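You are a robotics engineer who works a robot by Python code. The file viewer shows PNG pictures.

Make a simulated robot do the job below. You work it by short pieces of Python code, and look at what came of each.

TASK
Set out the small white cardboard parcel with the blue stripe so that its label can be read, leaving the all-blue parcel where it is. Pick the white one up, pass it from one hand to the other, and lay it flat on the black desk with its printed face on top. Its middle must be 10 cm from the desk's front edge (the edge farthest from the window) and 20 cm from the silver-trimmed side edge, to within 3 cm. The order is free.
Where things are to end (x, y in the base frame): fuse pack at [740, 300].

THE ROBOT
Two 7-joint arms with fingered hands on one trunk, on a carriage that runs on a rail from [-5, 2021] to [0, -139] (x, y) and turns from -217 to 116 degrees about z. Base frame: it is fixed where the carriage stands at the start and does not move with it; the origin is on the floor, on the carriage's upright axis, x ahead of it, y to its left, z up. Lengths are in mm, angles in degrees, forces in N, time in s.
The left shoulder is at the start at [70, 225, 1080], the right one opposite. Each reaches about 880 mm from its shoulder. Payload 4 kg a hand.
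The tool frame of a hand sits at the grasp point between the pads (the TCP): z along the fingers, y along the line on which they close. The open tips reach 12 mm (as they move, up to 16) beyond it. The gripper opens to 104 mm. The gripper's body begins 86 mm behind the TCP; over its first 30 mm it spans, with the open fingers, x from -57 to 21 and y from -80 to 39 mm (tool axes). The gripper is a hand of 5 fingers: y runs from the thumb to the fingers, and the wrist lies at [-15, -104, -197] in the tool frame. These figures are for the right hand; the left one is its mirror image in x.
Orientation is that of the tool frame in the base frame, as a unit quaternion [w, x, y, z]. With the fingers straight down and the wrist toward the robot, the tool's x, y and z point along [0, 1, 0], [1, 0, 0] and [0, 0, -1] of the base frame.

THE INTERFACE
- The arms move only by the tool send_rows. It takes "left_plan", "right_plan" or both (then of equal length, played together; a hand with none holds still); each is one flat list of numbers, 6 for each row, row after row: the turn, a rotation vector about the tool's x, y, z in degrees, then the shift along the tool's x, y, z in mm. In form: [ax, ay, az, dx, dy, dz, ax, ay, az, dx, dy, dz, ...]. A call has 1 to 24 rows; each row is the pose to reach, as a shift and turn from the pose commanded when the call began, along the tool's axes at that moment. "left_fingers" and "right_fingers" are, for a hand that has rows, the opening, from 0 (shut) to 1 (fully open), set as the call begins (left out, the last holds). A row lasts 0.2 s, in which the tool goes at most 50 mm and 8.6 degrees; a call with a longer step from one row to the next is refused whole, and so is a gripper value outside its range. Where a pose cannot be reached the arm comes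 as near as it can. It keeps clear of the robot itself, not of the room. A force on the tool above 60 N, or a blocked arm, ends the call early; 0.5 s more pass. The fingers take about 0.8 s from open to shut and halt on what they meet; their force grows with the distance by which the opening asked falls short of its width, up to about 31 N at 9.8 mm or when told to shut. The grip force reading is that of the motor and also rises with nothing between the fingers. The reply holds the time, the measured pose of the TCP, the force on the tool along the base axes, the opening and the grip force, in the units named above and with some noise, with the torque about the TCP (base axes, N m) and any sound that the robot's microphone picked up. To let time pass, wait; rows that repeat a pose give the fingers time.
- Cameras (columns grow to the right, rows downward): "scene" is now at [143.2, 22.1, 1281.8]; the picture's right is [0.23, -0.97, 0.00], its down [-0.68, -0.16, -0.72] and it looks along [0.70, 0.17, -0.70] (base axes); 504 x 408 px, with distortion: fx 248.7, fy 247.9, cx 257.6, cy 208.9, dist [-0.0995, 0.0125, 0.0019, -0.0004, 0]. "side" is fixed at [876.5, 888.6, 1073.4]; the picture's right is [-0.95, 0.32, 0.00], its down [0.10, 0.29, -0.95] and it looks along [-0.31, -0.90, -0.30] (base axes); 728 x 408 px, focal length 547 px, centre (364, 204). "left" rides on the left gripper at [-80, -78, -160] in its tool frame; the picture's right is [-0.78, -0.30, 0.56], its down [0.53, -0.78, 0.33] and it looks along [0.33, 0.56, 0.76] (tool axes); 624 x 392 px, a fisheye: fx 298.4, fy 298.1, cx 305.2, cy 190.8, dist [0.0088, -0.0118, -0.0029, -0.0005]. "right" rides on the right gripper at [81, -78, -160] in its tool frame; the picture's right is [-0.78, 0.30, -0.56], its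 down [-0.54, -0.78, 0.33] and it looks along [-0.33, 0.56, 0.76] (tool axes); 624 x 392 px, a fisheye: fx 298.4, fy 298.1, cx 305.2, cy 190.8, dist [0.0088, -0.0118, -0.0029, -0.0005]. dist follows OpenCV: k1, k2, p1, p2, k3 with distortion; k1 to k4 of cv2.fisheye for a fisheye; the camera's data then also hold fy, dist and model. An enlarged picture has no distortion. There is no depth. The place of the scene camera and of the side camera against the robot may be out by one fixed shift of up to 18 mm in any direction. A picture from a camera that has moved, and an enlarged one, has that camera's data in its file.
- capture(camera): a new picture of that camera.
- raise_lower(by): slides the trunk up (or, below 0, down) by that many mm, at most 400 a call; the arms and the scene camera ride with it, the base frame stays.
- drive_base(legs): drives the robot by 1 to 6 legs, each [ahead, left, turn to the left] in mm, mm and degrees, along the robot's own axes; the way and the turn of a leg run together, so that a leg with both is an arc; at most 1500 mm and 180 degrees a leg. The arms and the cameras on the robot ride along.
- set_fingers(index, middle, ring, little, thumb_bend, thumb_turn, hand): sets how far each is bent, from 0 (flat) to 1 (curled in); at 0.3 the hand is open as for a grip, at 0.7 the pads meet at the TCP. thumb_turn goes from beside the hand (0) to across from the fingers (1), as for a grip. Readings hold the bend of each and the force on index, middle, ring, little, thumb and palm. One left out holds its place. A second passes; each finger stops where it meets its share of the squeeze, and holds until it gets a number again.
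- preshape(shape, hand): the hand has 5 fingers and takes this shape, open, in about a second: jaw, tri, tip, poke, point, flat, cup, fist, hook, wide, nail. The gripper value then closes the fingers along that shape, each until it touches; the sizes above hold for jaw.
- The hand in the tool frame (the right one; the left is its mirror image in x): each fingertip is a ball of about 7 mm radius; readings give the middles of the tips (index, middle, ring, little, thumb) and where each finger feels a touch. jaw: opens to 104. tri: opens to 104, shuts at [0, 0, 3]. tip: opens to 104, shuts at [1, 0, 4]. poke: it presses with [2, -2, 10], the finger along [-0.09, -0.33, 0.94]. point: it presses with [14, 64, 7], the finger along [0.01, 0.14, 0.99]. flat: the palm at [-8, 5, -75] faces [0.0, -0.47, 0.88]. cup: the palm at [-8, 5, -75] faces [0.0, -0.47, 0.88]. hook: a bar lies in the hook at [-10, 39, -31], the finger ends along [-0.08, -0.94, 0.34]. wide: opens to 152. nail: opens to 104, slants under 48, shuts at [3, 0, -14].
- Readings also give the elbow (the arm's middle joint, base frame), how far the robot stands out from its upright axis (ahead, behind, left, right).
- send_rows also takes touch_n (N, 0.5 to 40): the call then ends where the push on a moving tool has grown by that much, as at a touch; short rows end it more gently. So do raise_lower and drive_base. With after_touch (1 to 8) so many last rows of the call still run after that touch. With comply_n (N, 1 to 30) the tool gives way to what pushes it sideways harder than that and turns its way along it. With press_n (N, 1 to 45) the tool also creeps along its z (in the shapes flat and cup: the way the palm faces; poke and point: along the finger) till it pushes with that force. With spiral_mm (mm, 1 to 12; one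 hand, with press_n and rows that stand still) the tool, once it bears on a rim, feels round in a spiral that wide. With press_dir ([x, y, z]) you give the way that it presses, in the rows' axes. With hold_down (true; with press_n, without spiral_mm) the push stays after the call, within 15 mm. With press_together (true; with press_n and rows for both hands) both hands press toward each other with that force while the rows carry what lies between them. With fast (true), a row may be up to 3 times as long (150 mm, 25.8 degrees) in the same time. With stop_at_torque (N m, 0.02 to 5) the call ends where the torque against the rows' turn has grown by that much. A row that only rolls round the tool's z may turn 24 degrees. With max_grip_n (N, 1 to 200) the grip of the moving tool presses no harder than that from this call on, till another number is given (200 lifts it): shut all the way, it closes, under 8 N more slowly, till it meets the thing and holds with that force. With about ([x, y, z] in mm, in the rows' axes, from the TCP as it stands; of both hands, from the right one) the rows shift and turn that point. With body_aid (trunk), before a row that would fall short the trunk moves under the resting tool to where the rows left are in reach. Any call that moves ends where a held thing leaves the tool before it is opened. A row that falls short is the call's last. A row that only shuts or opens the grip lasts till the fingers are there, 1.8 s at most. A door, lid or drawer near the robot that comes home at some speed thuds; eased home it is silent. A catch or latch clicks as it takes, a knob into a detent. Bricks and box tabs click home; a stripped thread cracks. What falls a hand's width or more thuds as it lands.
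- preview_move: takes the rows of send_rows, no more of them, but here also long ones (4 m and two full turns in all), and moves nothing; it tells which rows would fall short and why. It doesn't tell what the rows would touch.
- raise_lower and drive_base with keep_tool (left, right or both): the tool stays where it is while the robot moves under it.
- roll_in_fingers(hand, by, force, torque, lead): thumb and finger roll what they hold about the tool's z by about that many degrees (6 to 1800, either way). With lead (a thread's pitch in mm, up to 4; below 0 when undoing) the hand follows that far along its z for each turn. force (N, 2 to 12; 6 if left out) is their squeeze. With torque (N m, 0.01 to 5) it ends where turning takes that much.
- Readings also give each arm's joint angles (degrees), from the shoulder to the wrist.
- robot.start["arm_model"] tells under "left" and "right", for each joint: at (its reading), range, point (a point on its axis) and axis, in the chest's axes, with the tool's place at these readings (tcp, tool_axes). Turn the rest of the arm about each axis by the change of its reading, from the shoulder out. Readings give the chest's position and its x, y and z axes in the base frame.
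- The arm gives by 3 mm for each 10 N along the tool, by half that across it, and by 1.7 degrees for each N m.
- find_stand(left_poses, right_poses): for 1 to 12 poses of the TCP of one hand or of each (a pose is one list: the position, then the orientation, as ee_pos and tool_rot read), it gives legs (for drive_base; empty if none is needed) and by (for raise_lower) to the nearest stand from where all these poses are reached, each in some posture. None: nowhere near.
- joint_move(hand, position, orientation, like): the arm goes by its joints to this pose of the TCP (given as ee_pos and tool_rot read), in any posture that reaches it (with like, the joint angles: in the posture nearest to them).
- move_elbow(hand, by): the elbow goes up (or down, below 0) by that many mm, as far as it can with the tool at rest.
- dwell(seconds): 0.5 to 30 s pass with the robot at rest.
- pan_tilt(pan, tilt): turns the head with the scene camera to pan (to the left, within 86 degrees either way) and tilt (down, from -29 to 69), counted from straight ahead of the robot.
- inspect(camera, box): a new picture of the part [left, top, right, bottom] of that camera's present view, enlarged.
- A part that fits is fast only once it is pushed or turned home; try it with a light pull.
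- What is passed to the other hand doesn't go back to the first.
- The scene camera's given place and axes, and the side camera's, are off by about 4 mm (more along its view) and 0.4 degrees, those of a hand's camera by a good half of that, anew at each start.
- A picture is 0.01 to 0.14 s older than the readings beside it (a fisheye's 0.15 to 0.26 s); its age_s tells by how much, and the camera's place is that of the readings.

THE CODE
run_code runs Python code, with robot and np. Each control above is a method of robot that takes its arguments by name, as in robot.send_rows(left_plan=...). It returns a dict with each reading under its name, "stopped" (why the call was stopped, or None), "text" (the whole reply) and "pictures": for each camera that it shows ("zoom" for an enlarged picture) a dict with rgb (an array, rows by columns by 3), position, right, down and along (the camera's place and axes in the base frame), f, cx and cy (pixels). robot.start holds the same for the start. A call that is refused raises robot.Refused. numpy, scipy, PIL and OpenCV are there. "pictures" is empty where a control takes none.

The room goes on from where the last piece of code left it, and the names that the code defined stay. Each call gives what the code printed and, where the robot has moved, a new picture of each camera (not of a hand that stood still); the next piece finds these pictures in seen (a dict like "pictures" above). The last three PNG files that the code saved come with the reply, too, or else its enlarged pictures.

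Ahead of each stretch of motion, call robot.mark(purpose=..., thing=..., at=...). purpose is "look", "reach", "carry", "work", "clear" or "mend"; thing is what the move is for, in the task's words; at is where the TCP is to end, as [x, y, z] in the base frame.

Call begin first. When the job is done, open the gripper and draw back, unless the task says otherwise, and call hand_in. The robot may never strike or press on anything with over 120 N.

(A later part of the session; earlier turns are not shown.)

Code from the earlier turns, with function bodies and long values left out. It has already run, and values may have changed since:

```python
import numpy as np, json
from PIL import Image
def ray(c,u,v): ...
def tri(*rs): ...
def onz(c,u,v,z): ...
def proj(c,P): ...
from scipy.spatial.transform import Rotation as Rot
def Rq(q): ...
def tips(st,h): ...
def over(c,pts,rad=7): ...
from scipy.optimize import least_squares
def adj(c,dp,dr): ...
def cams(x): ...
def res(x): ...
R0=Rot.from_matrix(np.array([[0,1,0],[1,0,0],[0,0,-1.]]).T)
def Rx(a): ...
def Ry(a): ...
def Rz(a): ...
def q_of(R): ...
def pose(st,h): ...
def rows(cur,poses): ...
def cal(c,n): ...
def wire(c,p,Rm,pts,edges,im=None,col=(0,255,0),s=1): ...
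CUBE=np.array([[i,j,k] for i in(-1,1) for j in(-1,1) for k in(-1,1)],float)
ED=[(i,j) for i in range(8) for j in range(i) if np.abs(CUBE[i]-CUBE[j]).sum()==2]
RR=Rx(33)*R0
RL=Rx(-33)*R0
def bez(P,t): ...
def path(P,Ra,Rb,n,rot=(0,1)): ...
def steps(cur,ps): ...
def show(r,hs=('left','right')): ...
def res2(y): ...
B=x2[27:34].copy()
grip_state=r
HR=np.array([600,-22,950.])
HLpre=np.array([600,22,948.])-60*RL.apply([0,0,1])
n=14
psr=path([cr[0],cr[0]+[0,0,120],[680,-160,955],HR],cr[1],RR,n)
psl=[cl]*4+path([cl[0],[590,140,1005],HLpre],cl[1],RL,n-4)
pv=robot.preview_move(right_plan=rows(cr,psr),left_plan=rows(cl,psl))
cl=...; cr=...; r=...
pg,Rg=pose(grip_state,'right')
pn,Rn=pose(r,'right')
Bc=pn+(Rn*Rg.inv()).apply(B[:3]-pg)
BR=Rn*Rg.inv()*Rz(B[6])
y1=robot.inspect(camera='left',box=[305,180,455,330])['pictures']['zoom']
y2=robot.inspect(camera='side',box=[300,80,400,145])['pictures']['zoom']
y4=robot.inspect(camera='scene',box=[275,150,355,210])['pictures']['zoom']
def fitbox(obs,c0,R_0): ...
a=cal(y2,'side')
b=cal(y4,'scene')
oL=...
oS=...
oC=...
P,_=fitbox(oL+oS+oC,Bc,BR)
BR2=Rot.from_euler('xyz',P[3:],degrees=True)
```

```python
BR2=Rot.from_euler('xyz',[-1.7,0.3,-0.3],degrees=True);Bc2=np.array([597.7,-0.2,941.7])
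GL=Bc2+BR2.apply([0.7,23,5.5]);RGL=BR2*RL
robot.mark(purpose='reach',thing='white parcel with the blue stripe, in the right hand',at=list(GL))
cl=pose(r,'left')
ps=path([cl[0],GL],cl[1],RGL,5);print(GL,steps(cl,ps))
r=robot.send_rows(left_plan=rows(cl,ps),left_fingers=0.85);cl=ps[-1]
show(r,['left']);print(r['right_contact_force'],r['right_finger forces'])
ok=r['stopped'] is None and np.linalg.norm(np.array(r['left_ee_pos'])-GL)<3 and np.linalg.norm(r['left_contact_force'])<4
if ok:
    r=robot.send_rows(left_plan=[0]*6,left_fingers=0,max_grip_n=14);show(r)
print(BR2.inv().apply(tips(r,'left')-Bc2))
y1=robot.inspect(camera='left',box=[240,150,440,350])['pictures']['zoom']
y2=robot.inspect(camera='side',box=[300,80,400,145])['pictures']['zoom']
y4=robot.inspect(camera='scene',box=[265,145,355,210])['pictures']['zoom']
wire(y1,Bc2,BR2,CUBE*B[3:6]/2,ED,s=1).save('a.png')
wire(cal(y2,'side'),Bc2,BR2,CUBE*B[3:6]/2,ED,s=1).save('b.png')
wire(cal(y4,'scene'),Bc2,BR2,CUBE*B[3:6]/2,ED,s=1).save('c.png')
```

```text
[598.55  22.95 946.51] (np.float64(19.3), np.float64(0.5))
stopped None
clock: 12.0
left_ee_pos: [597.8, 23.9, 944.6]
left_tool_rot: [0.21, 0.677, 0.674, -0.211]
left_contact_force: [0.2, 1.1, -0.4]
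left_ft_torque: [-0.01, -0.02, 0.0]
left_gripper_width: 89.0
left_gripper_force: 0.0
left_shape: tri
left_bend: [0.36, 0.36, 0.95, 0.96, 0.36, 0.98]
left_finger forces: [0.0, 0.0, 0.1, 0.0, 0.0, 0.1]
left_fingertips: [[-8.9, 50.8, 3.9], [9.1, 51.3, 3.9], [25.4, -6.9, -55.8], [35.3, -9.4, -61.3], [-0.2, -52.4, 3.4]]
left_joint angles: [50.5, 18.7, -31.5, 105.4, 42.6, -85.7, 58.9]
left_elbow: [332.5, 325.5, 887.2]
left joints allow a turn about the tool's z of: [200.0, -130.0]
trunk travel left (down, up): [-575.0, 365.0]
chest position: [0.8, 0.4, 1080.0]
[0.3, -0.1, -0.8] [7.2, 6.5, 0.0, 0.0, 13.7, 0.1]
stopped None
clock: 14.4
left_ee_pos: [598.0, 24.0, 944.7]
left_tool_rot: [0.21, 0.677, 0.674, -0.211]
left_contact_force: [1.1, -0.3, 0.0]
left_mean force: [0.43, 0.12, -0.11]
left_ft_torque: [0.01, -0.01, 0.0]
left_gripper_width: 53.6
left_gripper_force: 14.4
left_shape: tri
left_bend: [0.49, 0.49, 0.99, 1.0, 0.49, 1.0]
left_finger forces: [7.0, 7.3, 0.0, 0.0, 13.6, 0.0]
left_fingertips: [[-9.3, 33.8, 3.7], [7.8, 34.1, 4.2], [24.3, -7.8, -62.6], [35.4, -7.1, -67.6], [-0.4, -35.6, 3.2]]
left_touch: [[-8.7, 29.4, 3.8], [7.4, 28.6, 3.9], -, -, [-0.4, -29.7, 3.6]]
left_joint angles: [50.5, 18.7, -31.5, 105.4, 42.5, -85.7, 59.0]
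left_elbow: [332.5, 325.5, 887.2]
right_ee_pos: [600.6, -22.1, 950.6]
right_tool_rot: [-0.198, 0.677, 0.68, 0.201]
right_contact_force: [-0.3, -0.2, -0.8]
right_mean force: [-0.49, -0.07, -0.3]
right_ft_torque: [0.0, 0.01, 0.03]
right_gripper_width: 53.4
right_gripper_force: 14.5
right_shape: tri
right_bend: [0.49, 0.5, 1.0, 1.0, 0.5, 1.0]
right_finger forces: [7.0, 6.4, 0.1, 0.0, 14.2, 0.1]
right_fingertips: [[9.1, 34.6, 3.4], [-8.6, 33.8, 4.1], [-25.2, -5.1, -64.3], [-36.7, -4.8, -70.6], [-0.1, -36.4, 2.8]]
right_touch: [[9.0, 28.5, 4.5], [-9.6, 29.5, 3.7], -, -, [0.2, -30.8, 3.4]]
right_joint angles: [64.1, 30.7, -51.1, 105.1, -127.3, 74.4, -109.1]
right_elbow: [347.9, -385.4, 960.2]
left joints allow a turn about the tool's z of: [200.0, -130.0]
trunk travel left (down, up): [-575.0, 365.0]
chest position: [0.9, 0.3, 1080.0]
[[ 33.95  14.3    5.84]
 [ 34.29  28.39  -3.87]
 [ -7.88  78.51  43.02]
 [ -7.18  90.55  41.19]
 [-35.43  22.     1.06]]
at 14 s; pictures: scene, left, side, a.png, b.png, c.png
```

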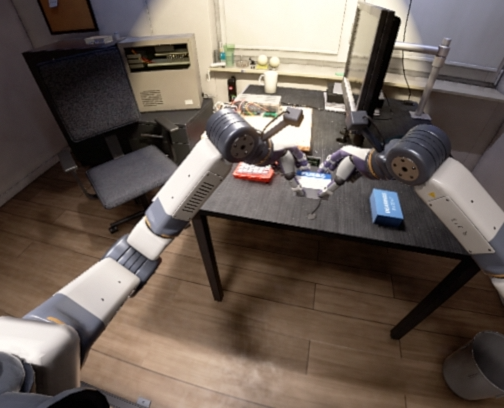

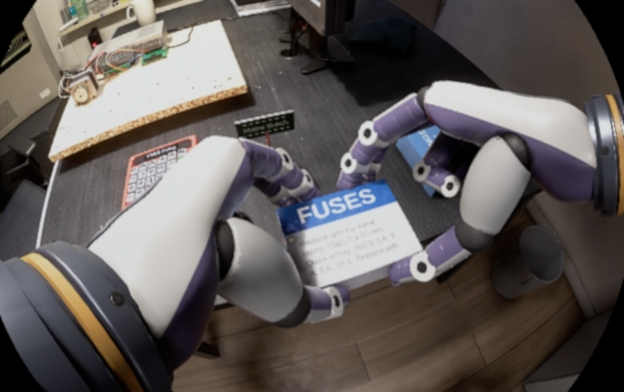

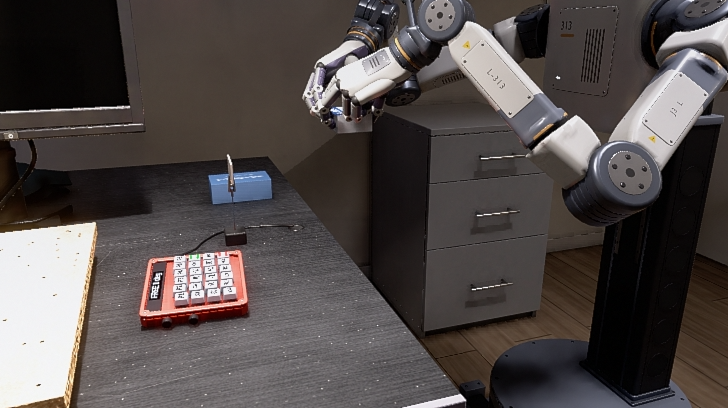

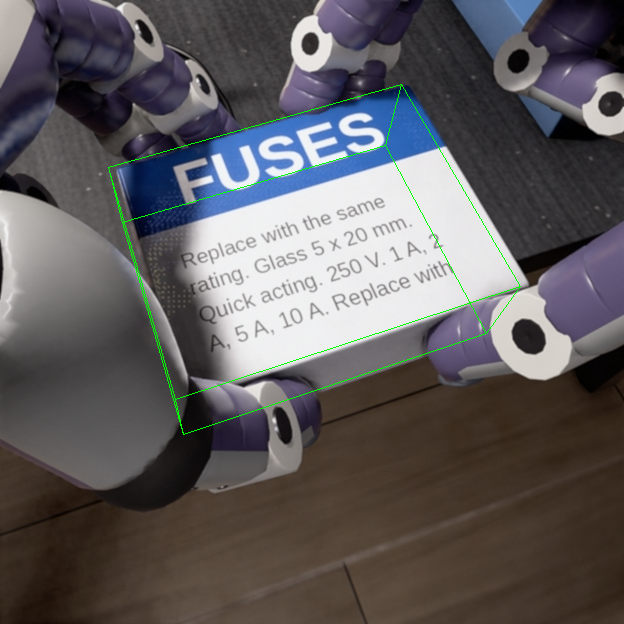

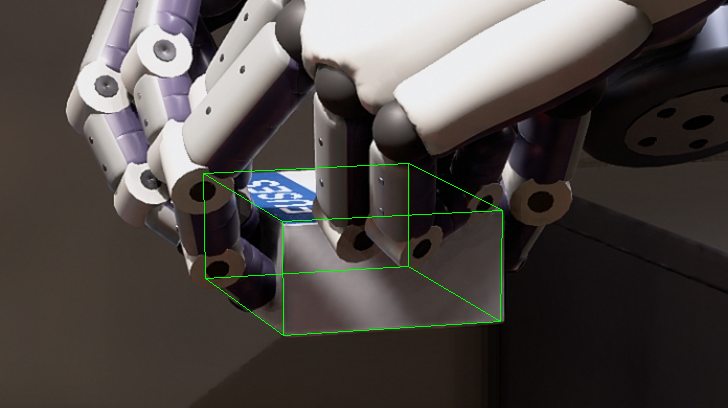

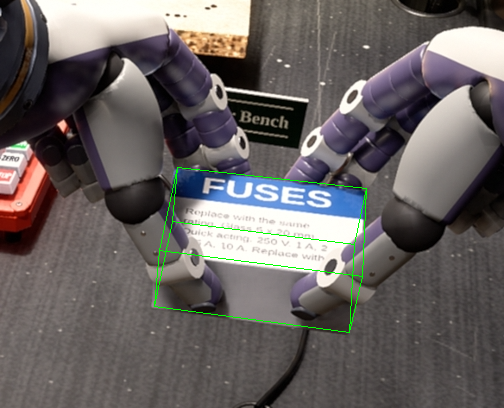

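```python
both_state=r
cr=pose(r,'right');zr=cr[1].apply([0,0,1])
endR=np.array([570,-150,1010.])
robot.mark(purpose='clear',thing='white parcel with the blue stripe, now in the left hand',at=list(endR))
ps=[cr]*2+path([cr[0],cr[0]-70*zr,endR],cr[1],cr[1],7);print(steps(cr,ps))
r=robot.send_rows(right_plan=rows(cr,ps),right_fingers=0.9);cr=ps[-1];show(r)
y1=robot.inspect(camera='left',box=[240,150,440,350])['pictures']['zoom']
y2=robot.inspect(camera='side',box=[300,80,400,145])['pictures']['zoom']
y4=robot.inspect(camera='scene',box=[265,145,355,210])['pictures']['zoom']
wire(y1,Bc2,BR2,CUBE*B[3:6]/2,ED,s=2).save('a.png')
wire(cal(y2,'side'),Bc2,BR2,CUBE*B[3:6]/2,ED,s=2).save('b.png')
wire(cal(y4,'scene'),Bc2,BR2,CUBE*B[3:6]/2,ED,s=2).save('c.png')
```

```text
(np.float64(33.6), np.float64(0.0))
stopped None
clock: 17.4
left_ee_pos: [597.6, 22.8, 944.7]
left_tool_rot: [0.21, 0.677, 0.674, -0.211]
left_contact_force: [0.6, -0.4, 0.1]
left_ft_torque: [0.0, -0.02, 0.0]
left_gripper_width: 53.5
left_gripper_force: 14.0
left_shape: tri
left_bend: [0.49, 0.49, 1.0, 1.0, 0.49, 1.0]
left_finger forces: [6.8, 7.3, 0.0, 0.1, 14.0, 0.0]
left_fingertips: [[-9.3, 33.8, 3.7], [7.8, 34.1, 4.2], [25.8, -5.3, -66.0], [36.7, -5.7, -71.2], [-0.4, -35.6, 3.2]]
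left_touch: [[-8.6, 29.2, 3.8], [8.0, 29.3, 3.8], -, -, [0.2, -31.2, 3.3]]
left_joint angles: [50.4, 18.8, -31.5, 105.4, 42.5, -85.7, 58.9]
left_elbow: [332.5, 325.5, 887.2]
right_ee_pos: [569.0, -150.4, 1011.0]
right_tool_rot: [-0.198, 0.677, 0.679, 0.202]
right_contact_force: [-0.5, 0.8, 0.1]
right_ft_torque: [0.01, -0.03, -0.03]
right_gripper_width: 95.6
right_gripper_force: 0.0
right_shape: tri
right_bend: [0.33, 0.34, 0.95, 0.96, 0.33, 0.97]
right_finger forces: [0.0, 0.0, 0.0, 0.1, 0.0, 0.0]
right_fingertips: [[9.3, 53.6, 4.1], [-9.6, 54.0, 3.9], [-25.2, -6.7, -56.3], [-35.8, -8.8, -62.0], [0.4, -55.4, 2.6]]
right_joint angles: [63.7, 48.6, -39.3, 111.3, -109.7, 77.2, -118.6]
right_elbow: [288.6, -470.1, 991.2]
right joints allow a turn about the tool's z of: [330.0, -40.0]
trunk travel left (down, up): [-575.0, 365.0]
chest position: [0.8, 0.2, 1080.1]
at 17 s; pictures: scene, right, side, a.png, b.png, c.png
```

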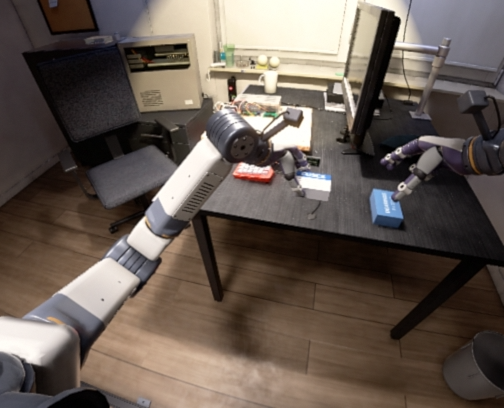

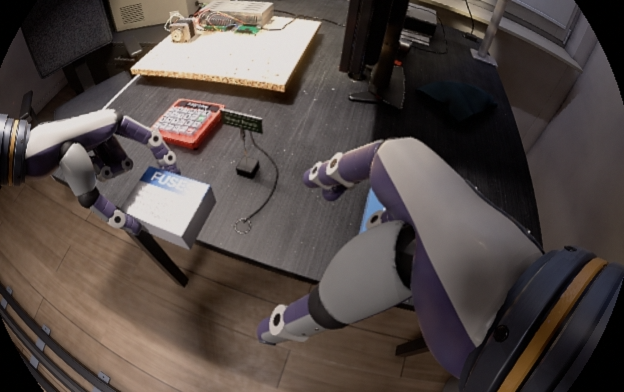

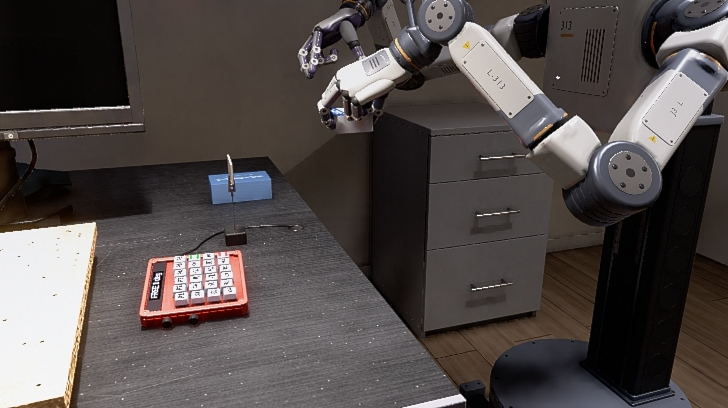

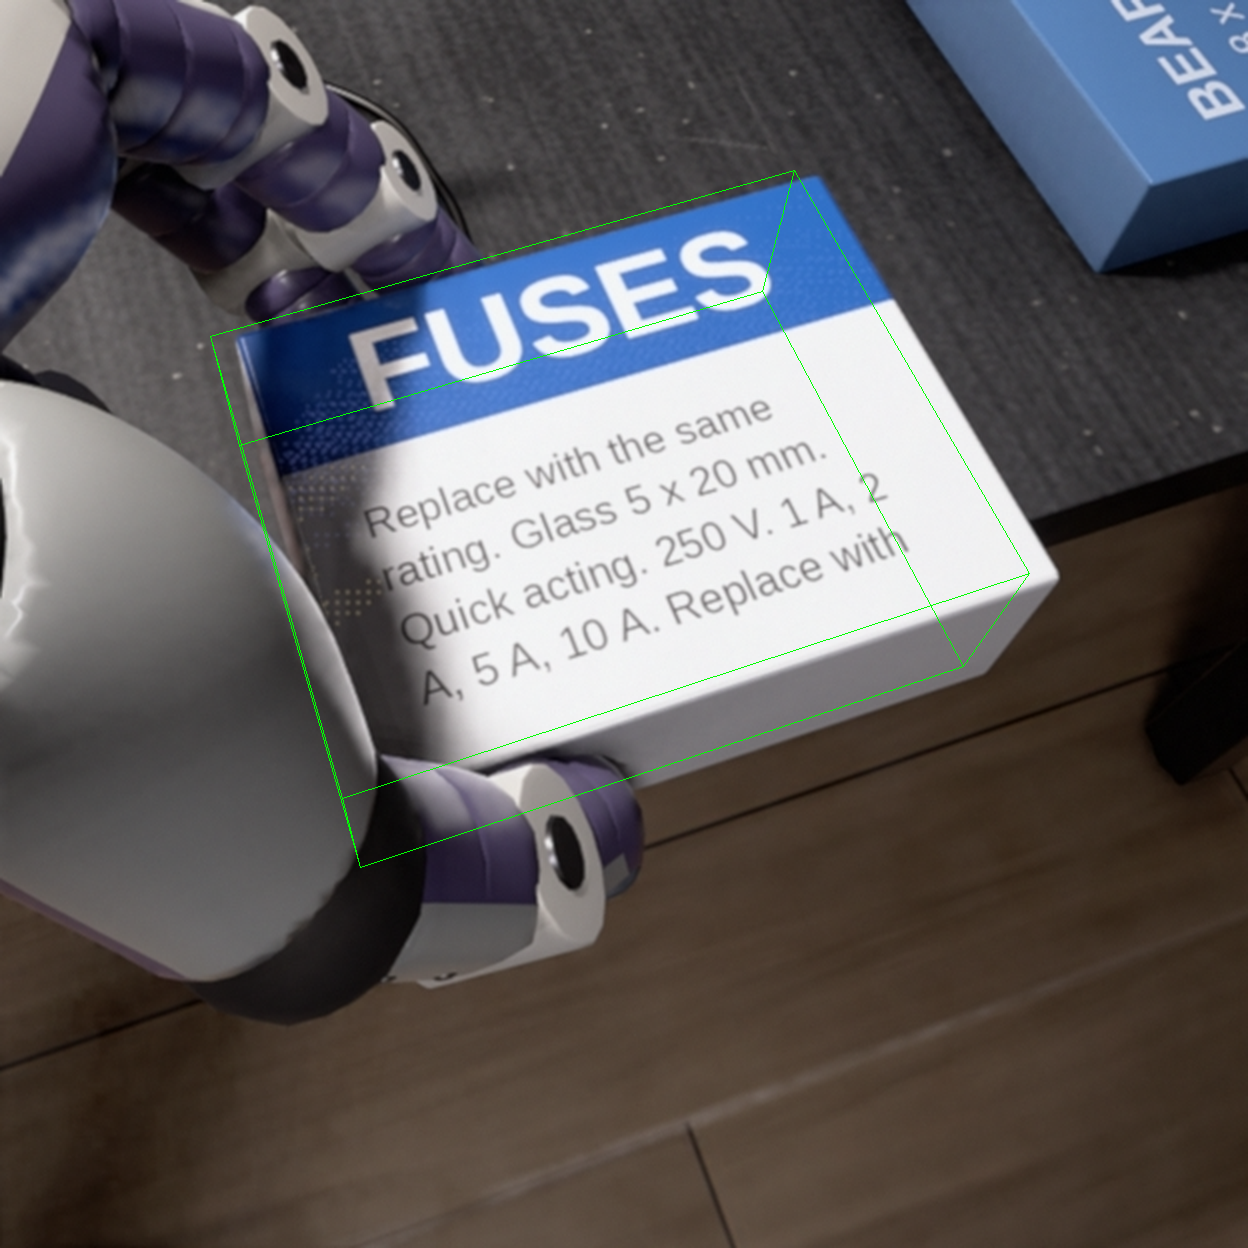

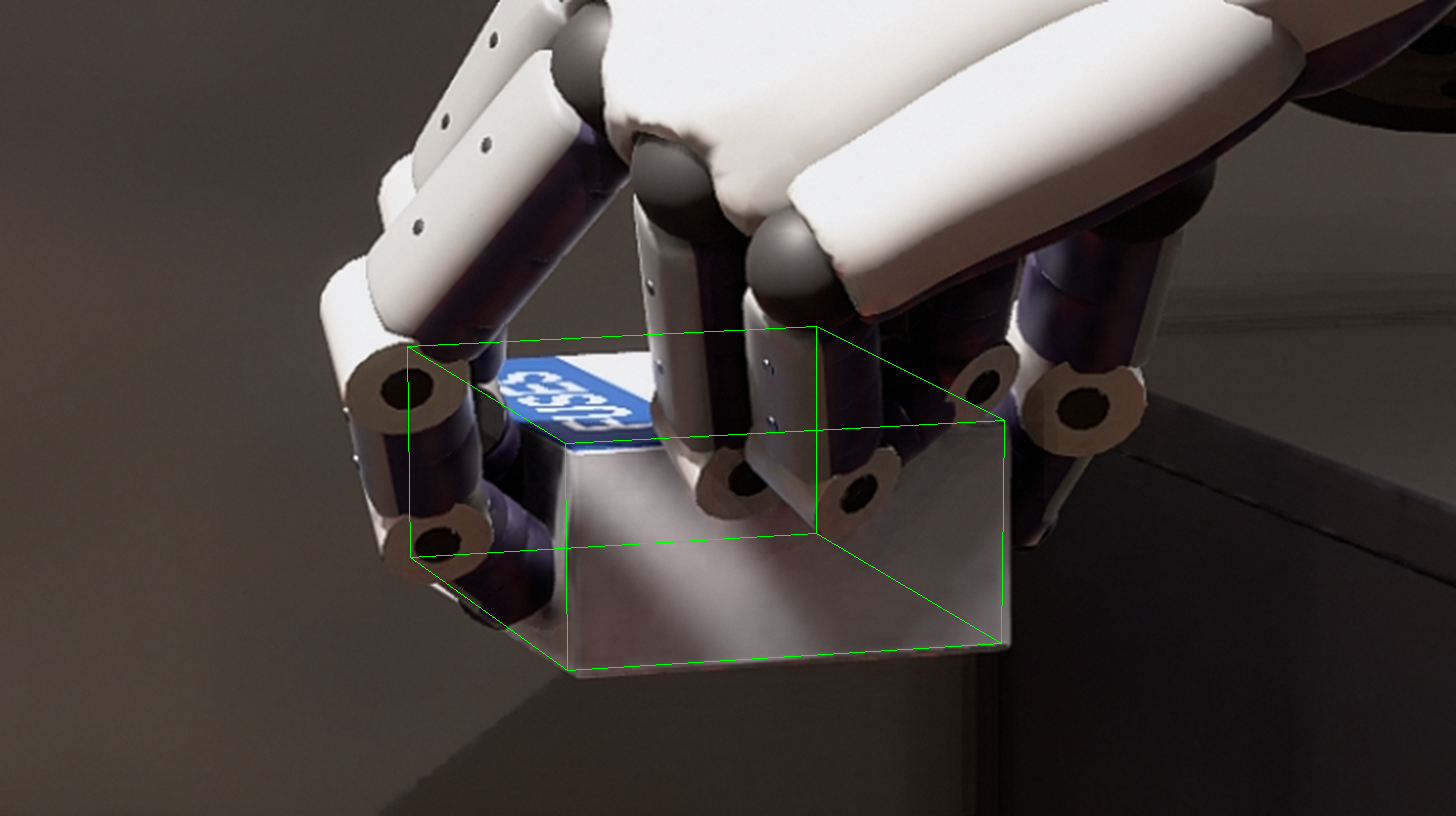

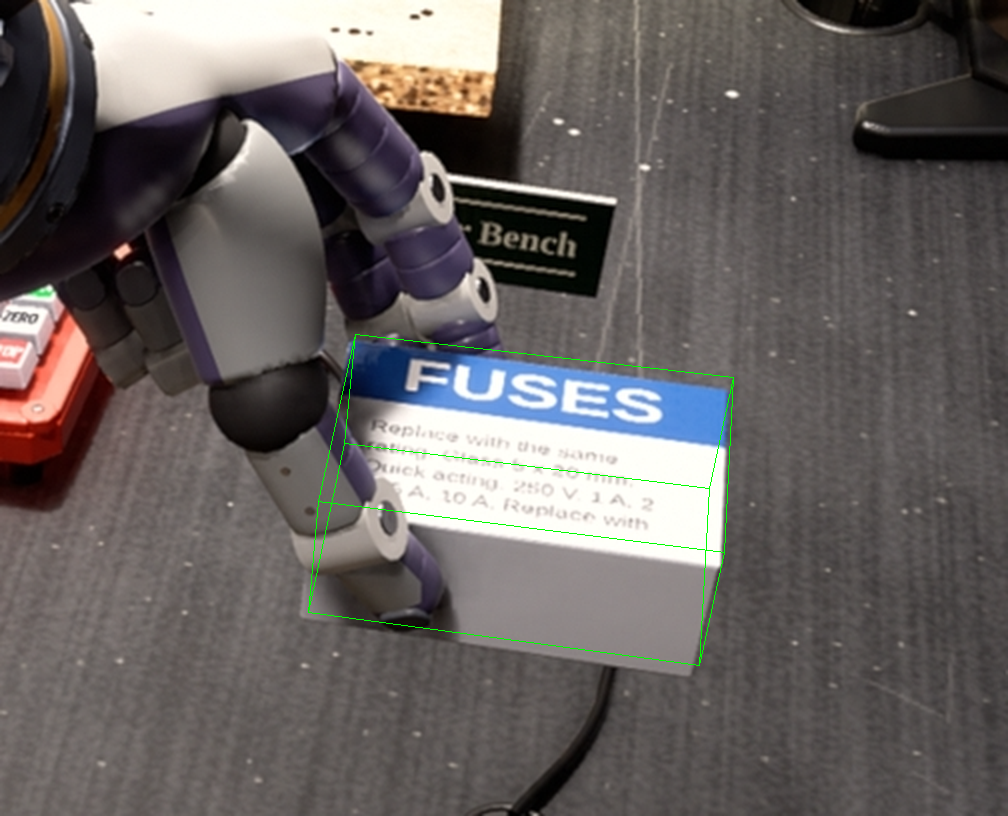

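```python
a=cal(y2,'side');b=cal(y4,'scene')
oL=[(y1,234/2,338/2,(1,1,1),1),(y1,820/2,176/2,(1,-1,1),1),(y1,1061/2,578/2,(-1,-1,1),1),(y1,983/2,675/2,(-1,-1,-1),1)]
oS=[(a,573/2,450/2,(1,1,1),1),(a,1011/2,650/2,(-1,1,-1),1),(a,576/2,679/2,(1,1,-1),1)]
oC=[(b,350/2,342/2,(1,1,1),1),(b,730/2,388/2,(1,-1,1),1),(b,720/2,566/2,(-1,-1,1),1),(b,692/2,676/2,(-1,-1,-1),1),(b,300/2,617/2,(-1,1,-1),1)]
for o in (oL,oS+oC,oL+oS+oC):print(fitbox(o,Bc2,BR2))
P,_=fitbox(oL+oS+oC,Bc2,BR2)
BR3=Rot.from_euler('xyz',P[3:],degrees=True);pl_,Rl_=pose(r,'left')
print('left tips in box',BR3.inv().apply(tips(r,'left')-P[:3]))
offL=BR3.inv().apply(pl_-P[:3]);RPL=BR3.inv()*Rl_
ZD=752.5
PL=np.array([740,300,ZD+B[5]/2])+offL;print(offL,PL,(RPL*R0.inv()).as_euler('xyz',degrees=True))
cl=(pl_,Rl_)
ab=PL+[0,0,14]
ps=path([cl[0],[660,200,945],ab+[0,0,110],ab],cl[1],RPL,15);print(steps(cl,ps))
pv=robot.preview_move(left_plan=rows(cl,ps+[(PL-[0,0,8],RPL)]));print(pv['text'])
```

```text
(array([595.76,  -2.65, 942.57,   0.11,   0.27,   0.18]), np.float64(0.22820126552558406))
(array([596.77,   0.65, 940.14,  -0.68,   0.3 ,  -0.37]), np.float64(0.5164264346954042))
(array([595.82,  -0.71, 941.36,  -2.18,   0.67,  -1.28]), np.float64(2.660743211910656))
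left tips in box [[ 35.15  14.15   6.53]
 [ 35.32  28.32  -3.07]
 [ -5.59  80.47  46.03]
 [ -6.18  92.45  44.57]
 [-34.31  20.73   1.33]]
[ 1.21 23.4   4.25] [741.21 323.4  771.35] [-32.45  -0.7    0.99]
(np.float64(42.5), np.float64(0.3))
every row is in reach
left fingertips at the last pose, as now bent (base frame): [[776.0, 315.0, 765.0], [776.0, 329.0, 756.0], [735.0, 381.0, 805.0], [734.0, 393.0, 803.0], [706.0, 321.0, 760.0]]
at 17 s; pictures: scene, side
```

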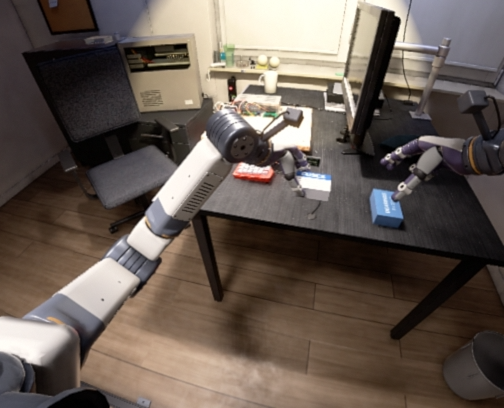

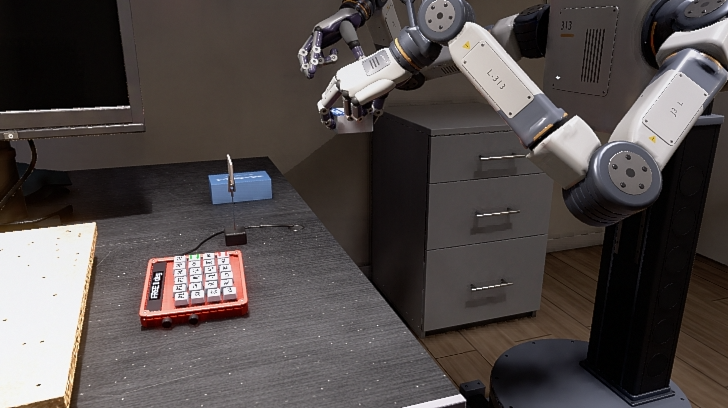

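```python
BR3=Rot.from_euler('xyz',[-0.5,0.3,-0.1],degrees=True);Bc3=np.array([596.3,-0.8,941.0])
offL=BR3.inv().apply(pl_-Bc3);RPL=BR3.inv()*Rl_
PL=np.array([739.5,299.5,ZD+B[5]/2])+offL;print(PL)
ab=PL+[0,0,14]
ps=path([cl[0],[660,200,945],ab+[0,0,110],ab],cl[1],RPL,15);print(steps(cl,ps))
robot.mark(purpose='carry',thing='white parcel with the blue stripe, to its place on the desk',at=list(PL))
r=robot.send_rows(left_plan=rows(cl,ps));cl=ps[-1];show(r,['left'])
pn,Rn=pose(r,'left');Dm=Rn*Rl_.inv();Bc4=pn+Dm.apply(Bc3-pl_);BR4=Dm*BR3;print(Bc4,BR4.as_euler('xyz',degrees=True))
y1=robot.inspect(camera='left',box=[240,150,440,350])['pictures']['zoom']
y2=robot.inspect(camera='side',box=[240,215,420,345])['pictures']['zoom']
y4=robot.inspect(camera='scene',box=[180,145,270,215])['pictures']['zoom']
wire(y1,Bc4,BR4,CUBE*B[3:6]/2,ED,s=1).save('a.png')
wire(cal(y2,'side'),Bc4,BR4,CUBE*B[3:6]/2,ED,s=2).save('b.png')
wire(cal(y4,'scene'),Bc4,BR4,CUBE*B[3:6]/2,ED,s=1).save('c.png')
```

```text
[740.74 323.07 771.02]
(np.float64(42.4), np.float64(0.1))
stopped None
clock: 20.6
left_ee_pos: [740.1, 324.2, 783.6]
left_tool_rot: [0.209, 0.675, 0.677, -0.207]
left_contact_force: [0.4, 1.0, 0.4]
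left_ft_torque: [0.0, -0.04, 0.01]
left_gripper_width: 53.5
left_gripper_force: 13.8
left_shape: tri
left_bend: [0.49, 0.49, 1.0, 1.0, 0.49, 1.0]
left_finger forces: [6.5, 7.1, 0.1, 0.0, 13.7, 0.0]
left_fingertips: [[-8.2, 34.4, 3.8], [7.8, 34.1, 4.2], [25.8, -5.3, -66.0], [36.7, -5.7, -71.2], [-0.4, -35.6, 3.2]]
left_touch: [[-8.5, 28.3, 3.8], [8.1, 28.8, 4.2], -, -, [0.2, -30.9, 3.6]]
left_joint angles: [53.2, 28.8, -15.9, 45.5, 67.1, -64.3, -4.3]
left_elbow: [321.1, 384.2, 917.7]
left joints allow a turn about the tool's z of: [20.0, -80.0]
trunk travel left (down, up): [-575.0, 365.0]
chest position: [0.9, 0.4, 1080.0]
[739.   300.62 779.73] [-0.09  0.19  0.36]
at 21 s; pictures: scene, left, side, a.png, b.png, c.png
```

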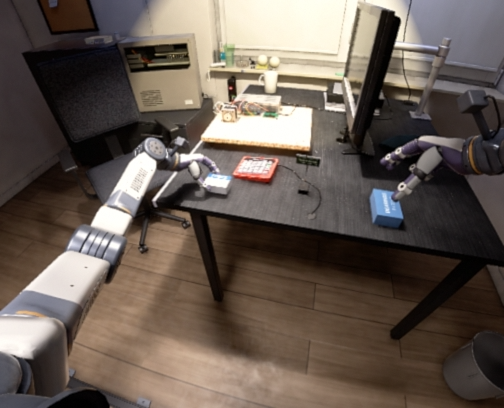

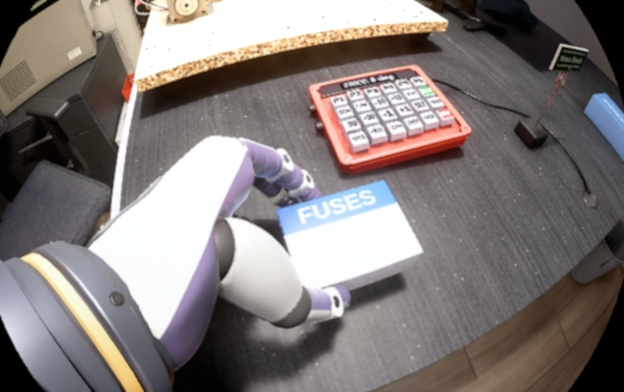

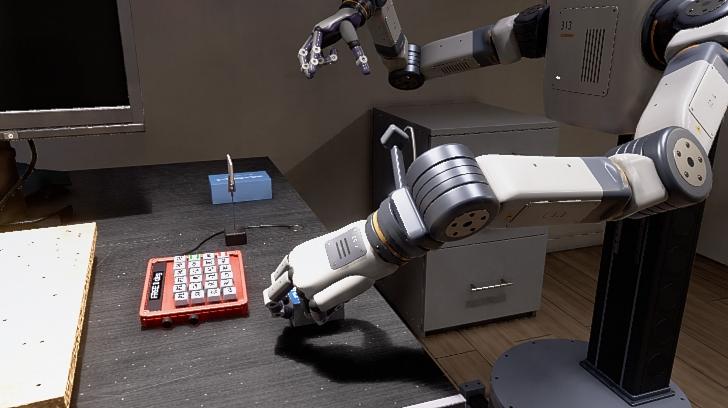

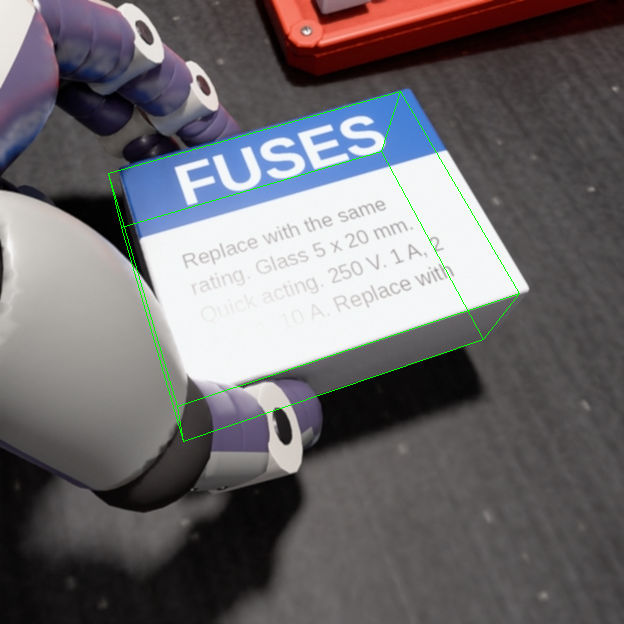

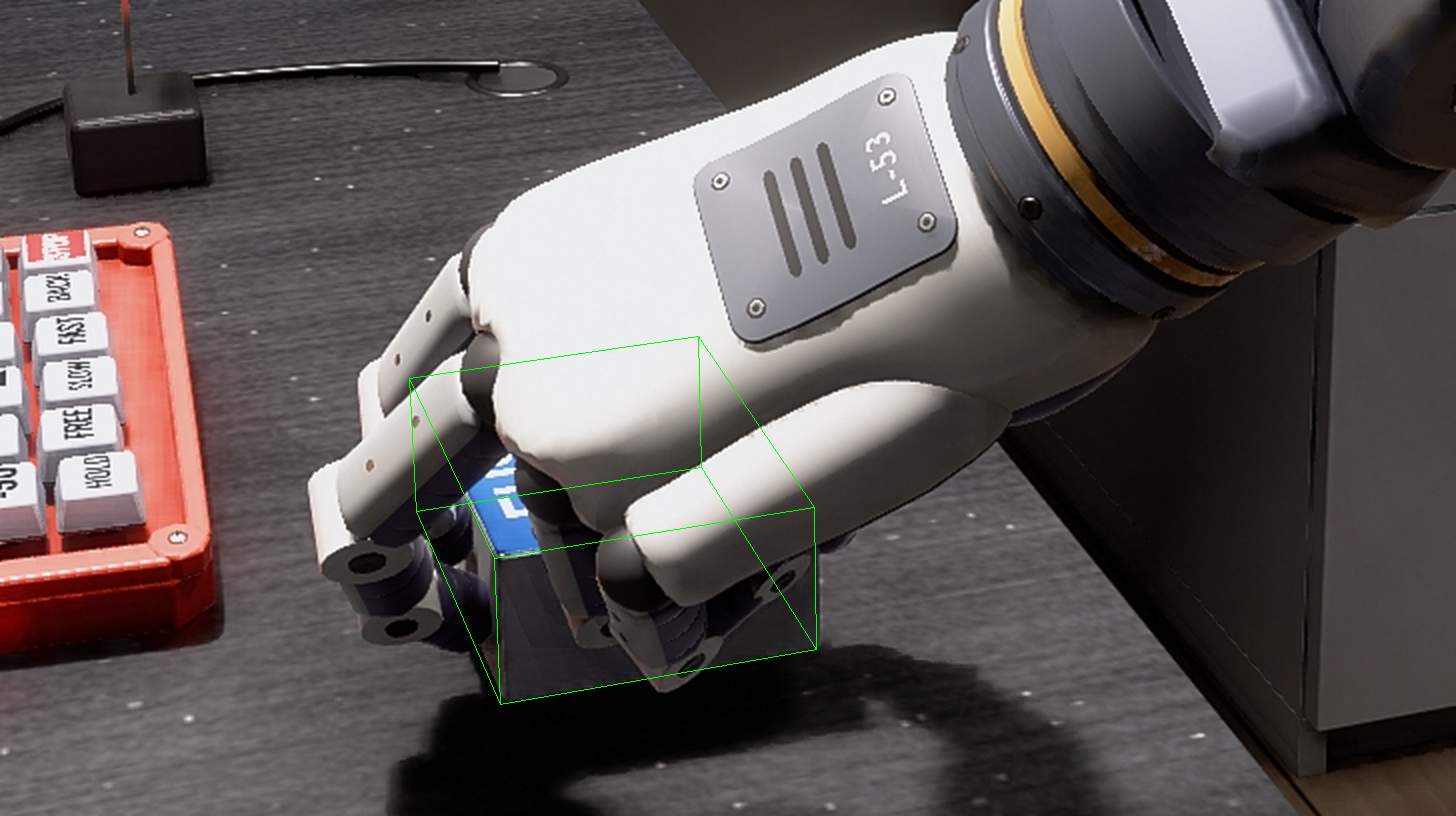

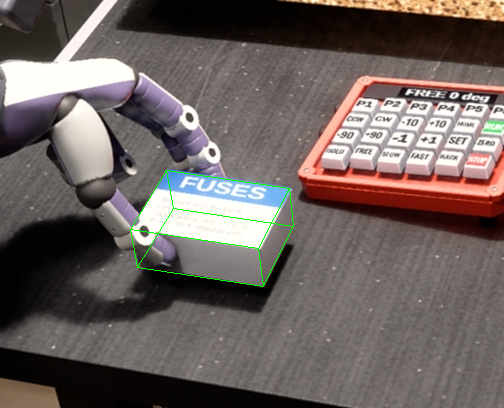

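```python
ps=[(cl[0]-[0,0,d],cl[1]) for d in (4,8,10.5,12.5,14,15.5,17,18.5,20)]
r=robot.send_rows(left_plan=rows(cl,ps),touch_n=2.5);show(r,['left'])
pn,Rn=pose(r,'left');Dm=Rn*Rl_.inv();Bc4=pn+Dm.apply(Bc3-pl_);BR4=Dm*BR3;print(Bc4,BR4.as_euler('xyz',degrees=True))
y2=robot.inspect(camera='side',box=[255,265,375,345])['pictures']['zoom']
y4=robot.inspect(camera='scene',box=[185,160,253,215])['pictures']['zoom']
Image.fromarray(y2['rgb']).save('b.png');Image.fromarray(y4['rgb']).save('c.png')
```

```text
stopped stopped in row 8 (left hand): the force on the tool changed by as much as was asked; the commanded pose now lies on the row's line, as far along as the tool got
clock: 22.7
left_ee_pos: [741.6, 322.5, 771.2]
left_tool_rot: [0.209, 0.675, 0.676, -0.206]
left_contact_force: [0.2, -0.8, 0.5]
left_ft_torque: [-0.01, -0.06, 0.01]
left_gripper_width: 53.3
left_gripper_force: 14.1
left_shape: tri
left_bend: [0.49, 0.49, 1.0, 1.0, 0.49, 1.0]
left_finger forces: [6.4, 7.4, 0.0, 0.1, 13.7, 0.0]
left_fingertips: [[-8.7, 34.4, 4.4], [8.6, 33.8, 4.1], [25.0, -4.2, -65.6], [36.7, -5.7, -71.2], [-0.4, -35.6, 3.2]]
left_touch: [[-8.4, 29.0, 4.2], [9.7, 29.1, 4.3], -, -, [0.3, -31.5, 3.4]]
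left_joint angles: [52.7, 28.1, -15.6, 43.8, 67.3, -63.0, -6.1]
left_elbow: [322.5, 381.0, 912.9]
left joints allow a turn about the tool's z of: [20.0, -80.0]
trunk travel left (down, up): [-576.0, 364.0]
chest position: [0.6, 0.3, 1080.0]
stopped in row 8 (left hand): the force on the tool changed by as much as was asked; the commanded pose now lies on the row's line, as far along as the tool got
[740.48 298.92 767.3 ] [-0.04  0.08  0.31]
at 23 s; pictures: scene, left, side, b.png, c.png
```

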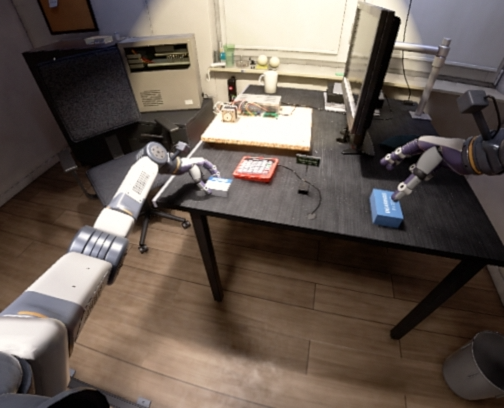

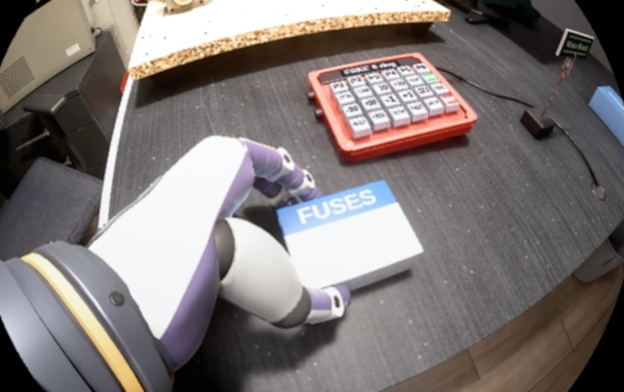

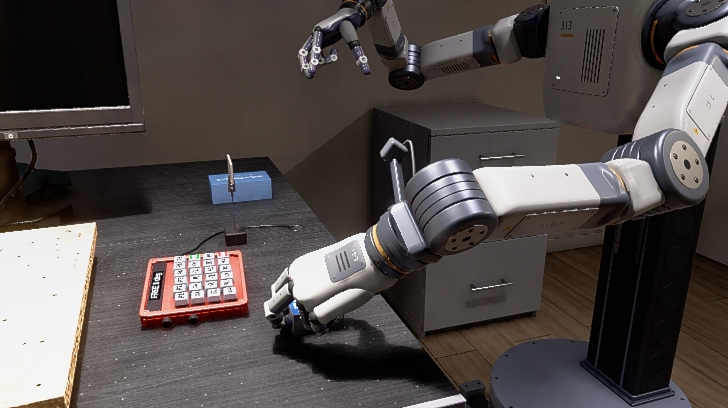

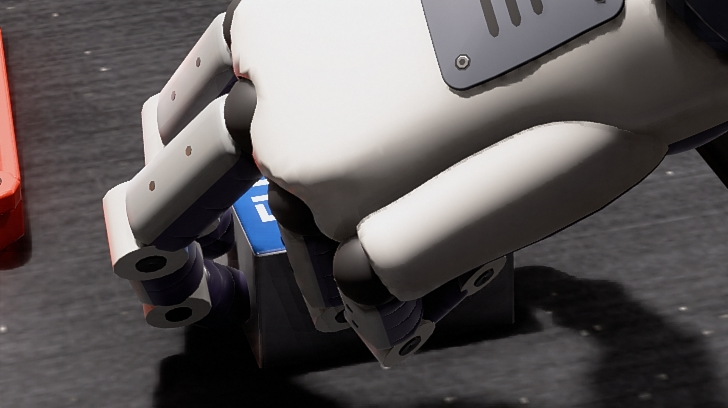

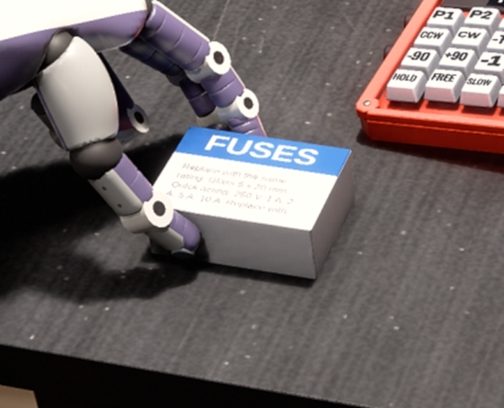

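```python
cl=pose(r,'left');zl=cl[1].apply([0,0,1])
endL=np.array([660,385,920.])
robot.mark(purpose='clear',thing='white parcel with the blue stripe, lying on the desk',at=list(endL))
ps=[cl]*2+path([cl[0],cl[0]+[0,30,90],endL],cl[1],cl[1],8);print(steps(cl,ps))
pv=robot.preview_move(left_plan=rows(cl,ps));print(pv['text'].split('\n')[0])
if 'every row is in reach' in pv['text']:
    r=robot.send_rows(left_plan=rows(cl,ps),left_fingers=0.85);cl=ps[-1];show(r)
Bc4=np.array([740.5,299,767.2])
y2=robot.inspect(camera='side',box=[240,245,390,345])['pictures']['zoom']
y4=robot.inspect(camera='scene',box=[145,140,285,230])['pictures']['zoom']
y5=robot.inspect(camera='side',box=[190,140,290,220])['pictures']['zoom']
wire(cal(y2,'side'),Bc4,Rz(0),CUBE*B[3:6]/2,ED,s=1).save('a.png')
wire(cal(y4,'scene'),Bc4,Rz(0),CUBE*B[3:6]/2,ED,s=2).save('b.png')
Image.fromarray(y5['rgb']).save('c.png')
```

```text
(np.float64(35.8), np.float64(0.0))
every row is in reach
stopped None
clock: 25.9
left_ee_pos: [660.5, 386.4, 919.9]
left_tool_rot: [0.21, 0.675, 0.676, -0.206]
left_contact_force: [0.6, 0.2, -0.1]
left_ft_torque: [0.03, 0.02, 0.03]
left_gripper_width: 89.9
left_gripper_force: 0.2
left_shape: tri
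left_bend: [0.36, 0.36, 0.95, 0.96, 0.35, 0.98]
left_finger forces: [0.1, 0.0, 0.0, 0.0, 0.0, 0.0]
left_fingertips: [[-7.5, 52.4, 4.1], [9.4, 52.2, 4.1], [25.0, -6.6, -54.8], [35.7, -7.3, -62.0], [0.1, -53.5, 3.0]]
left_joint angles: [49.2, 43.4, -8.8, 70.7, 71.9, -81.3, 9.9]
left_elbow: [271.3, 455.0, 932.5]
right_ee_pos: [569.0, -150.1, 1011.0]
right_tool_rot: [-0.198, 0.677, 0.679, 0.202]
right_contact_force: [0.3, 1.0, -0.1]
right_ft_torque: [-0.02, 0.0, 0.0]
right_gripper_width: 95.6
right_gripper_force: 0.1
right_shape: tri
right_bend: [0.33, 0.34, 0.95, 0.96, 0.33, 0.97]
right_finger forces: [0.1, 0.0, 0.0, 0.0, 0.1, 0.1]
right_fingertips: [[9.3, 53.6, 4.1], [-9.6, 54.0, 3.9], [-25.2, -6.7, -56.3], [-35.8, -8.8, -62.0], [0.4, -55.4, 2.6]]
right_joint angles: [63.8, 48.5, -39.3, 111.2, -109.7, 77.3, -118.7]
right_elbow: [287.3, -469.1, 989.6]
left joints allow a turn about the tool's z of: [60.0, -120.0]
trunk travel left (down, up): [-576.0, 364.0]
chest position: [0.8, 0.3, 1080.1]
at 26 s; pictures: scene, left, side, a.png, b.png, c.png
```

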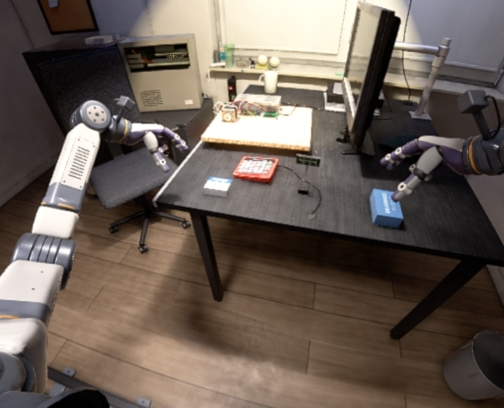

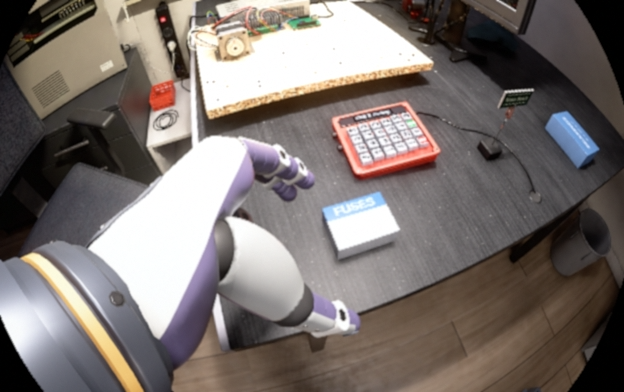

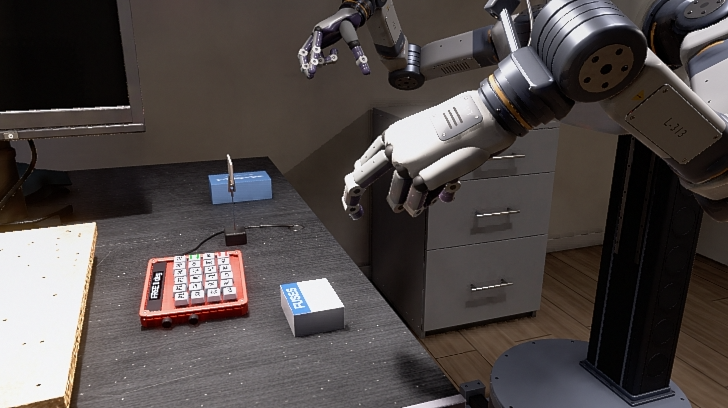

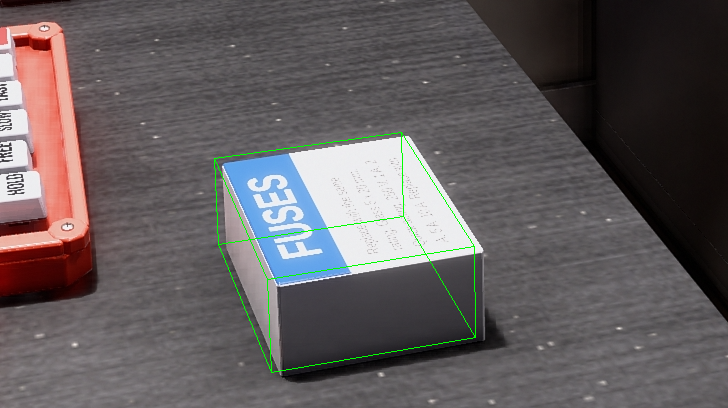

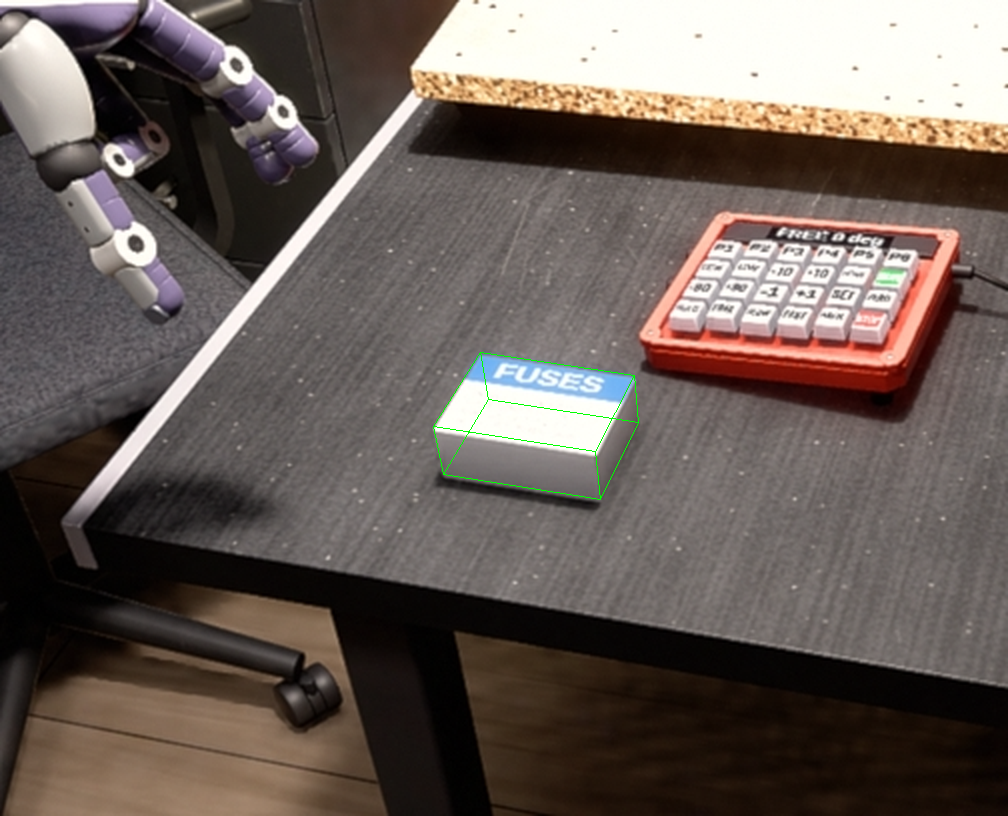

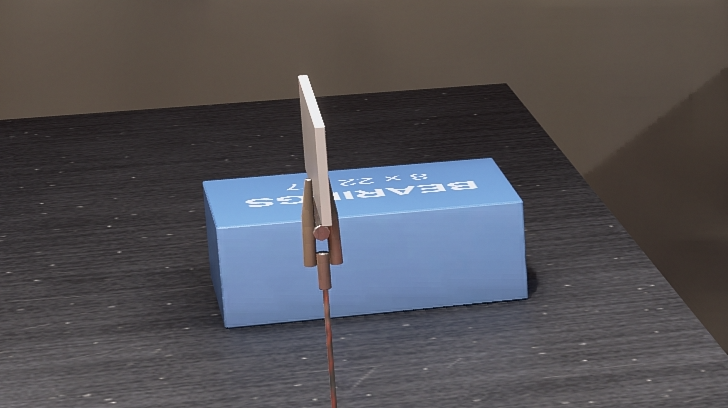

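```python
a=cal(y2,'side');b=cal(y4,'scene')
o=[(a,222,164,(1,-1,1),1),(a,410,136,(-1,-1,1),1),(a,484,252,(-1,1,1),1),(a,279,286,(1,1,1),1),(a,281,375,(1,1,-1),1),(a,485,340,(-1,1,-1),1),
(b,481/2,355/2,(1,1,1),1),(b,634/2,378/2,(1,-1,1),1),(b,596/2,455/2,(-1,-1,1),1),(b,433/2,430/2,(-1,1,1),1)]
P,e=fitbox(o,Bc4,Rz(0));print(P,e)
fe=[onz(b,u/2,v/2,ZD) for u,v in[(62,523),(600,604),(1000,683)]];se=[onz(b,u/2,v/2,ZD) for u,v in[(62,523),(412,92)]]
print(fe,se,'from front',P[0]-np.mean([p[0] for p in fe]),'from side',np.mean([p[1] for p in se])-P[1])
```

```text
[738.37 298.98 765.94  -0.13   0.27   0.26] 1.1028221538651906
[array([637.4, 497.4, 752.5]), array([644.8, 237.7, 752.5]), array([639.2,  58.3, 752.5])] [array([637.4, 497.4, 752.5]), array([1051.1,  497.9,  752.5])] from front 97.9015343790071 from side 198.67046953671132
at 26 s; pictures: none, as the robot has not moved
```

Request:
hand_in()

```text
Handed in.
```

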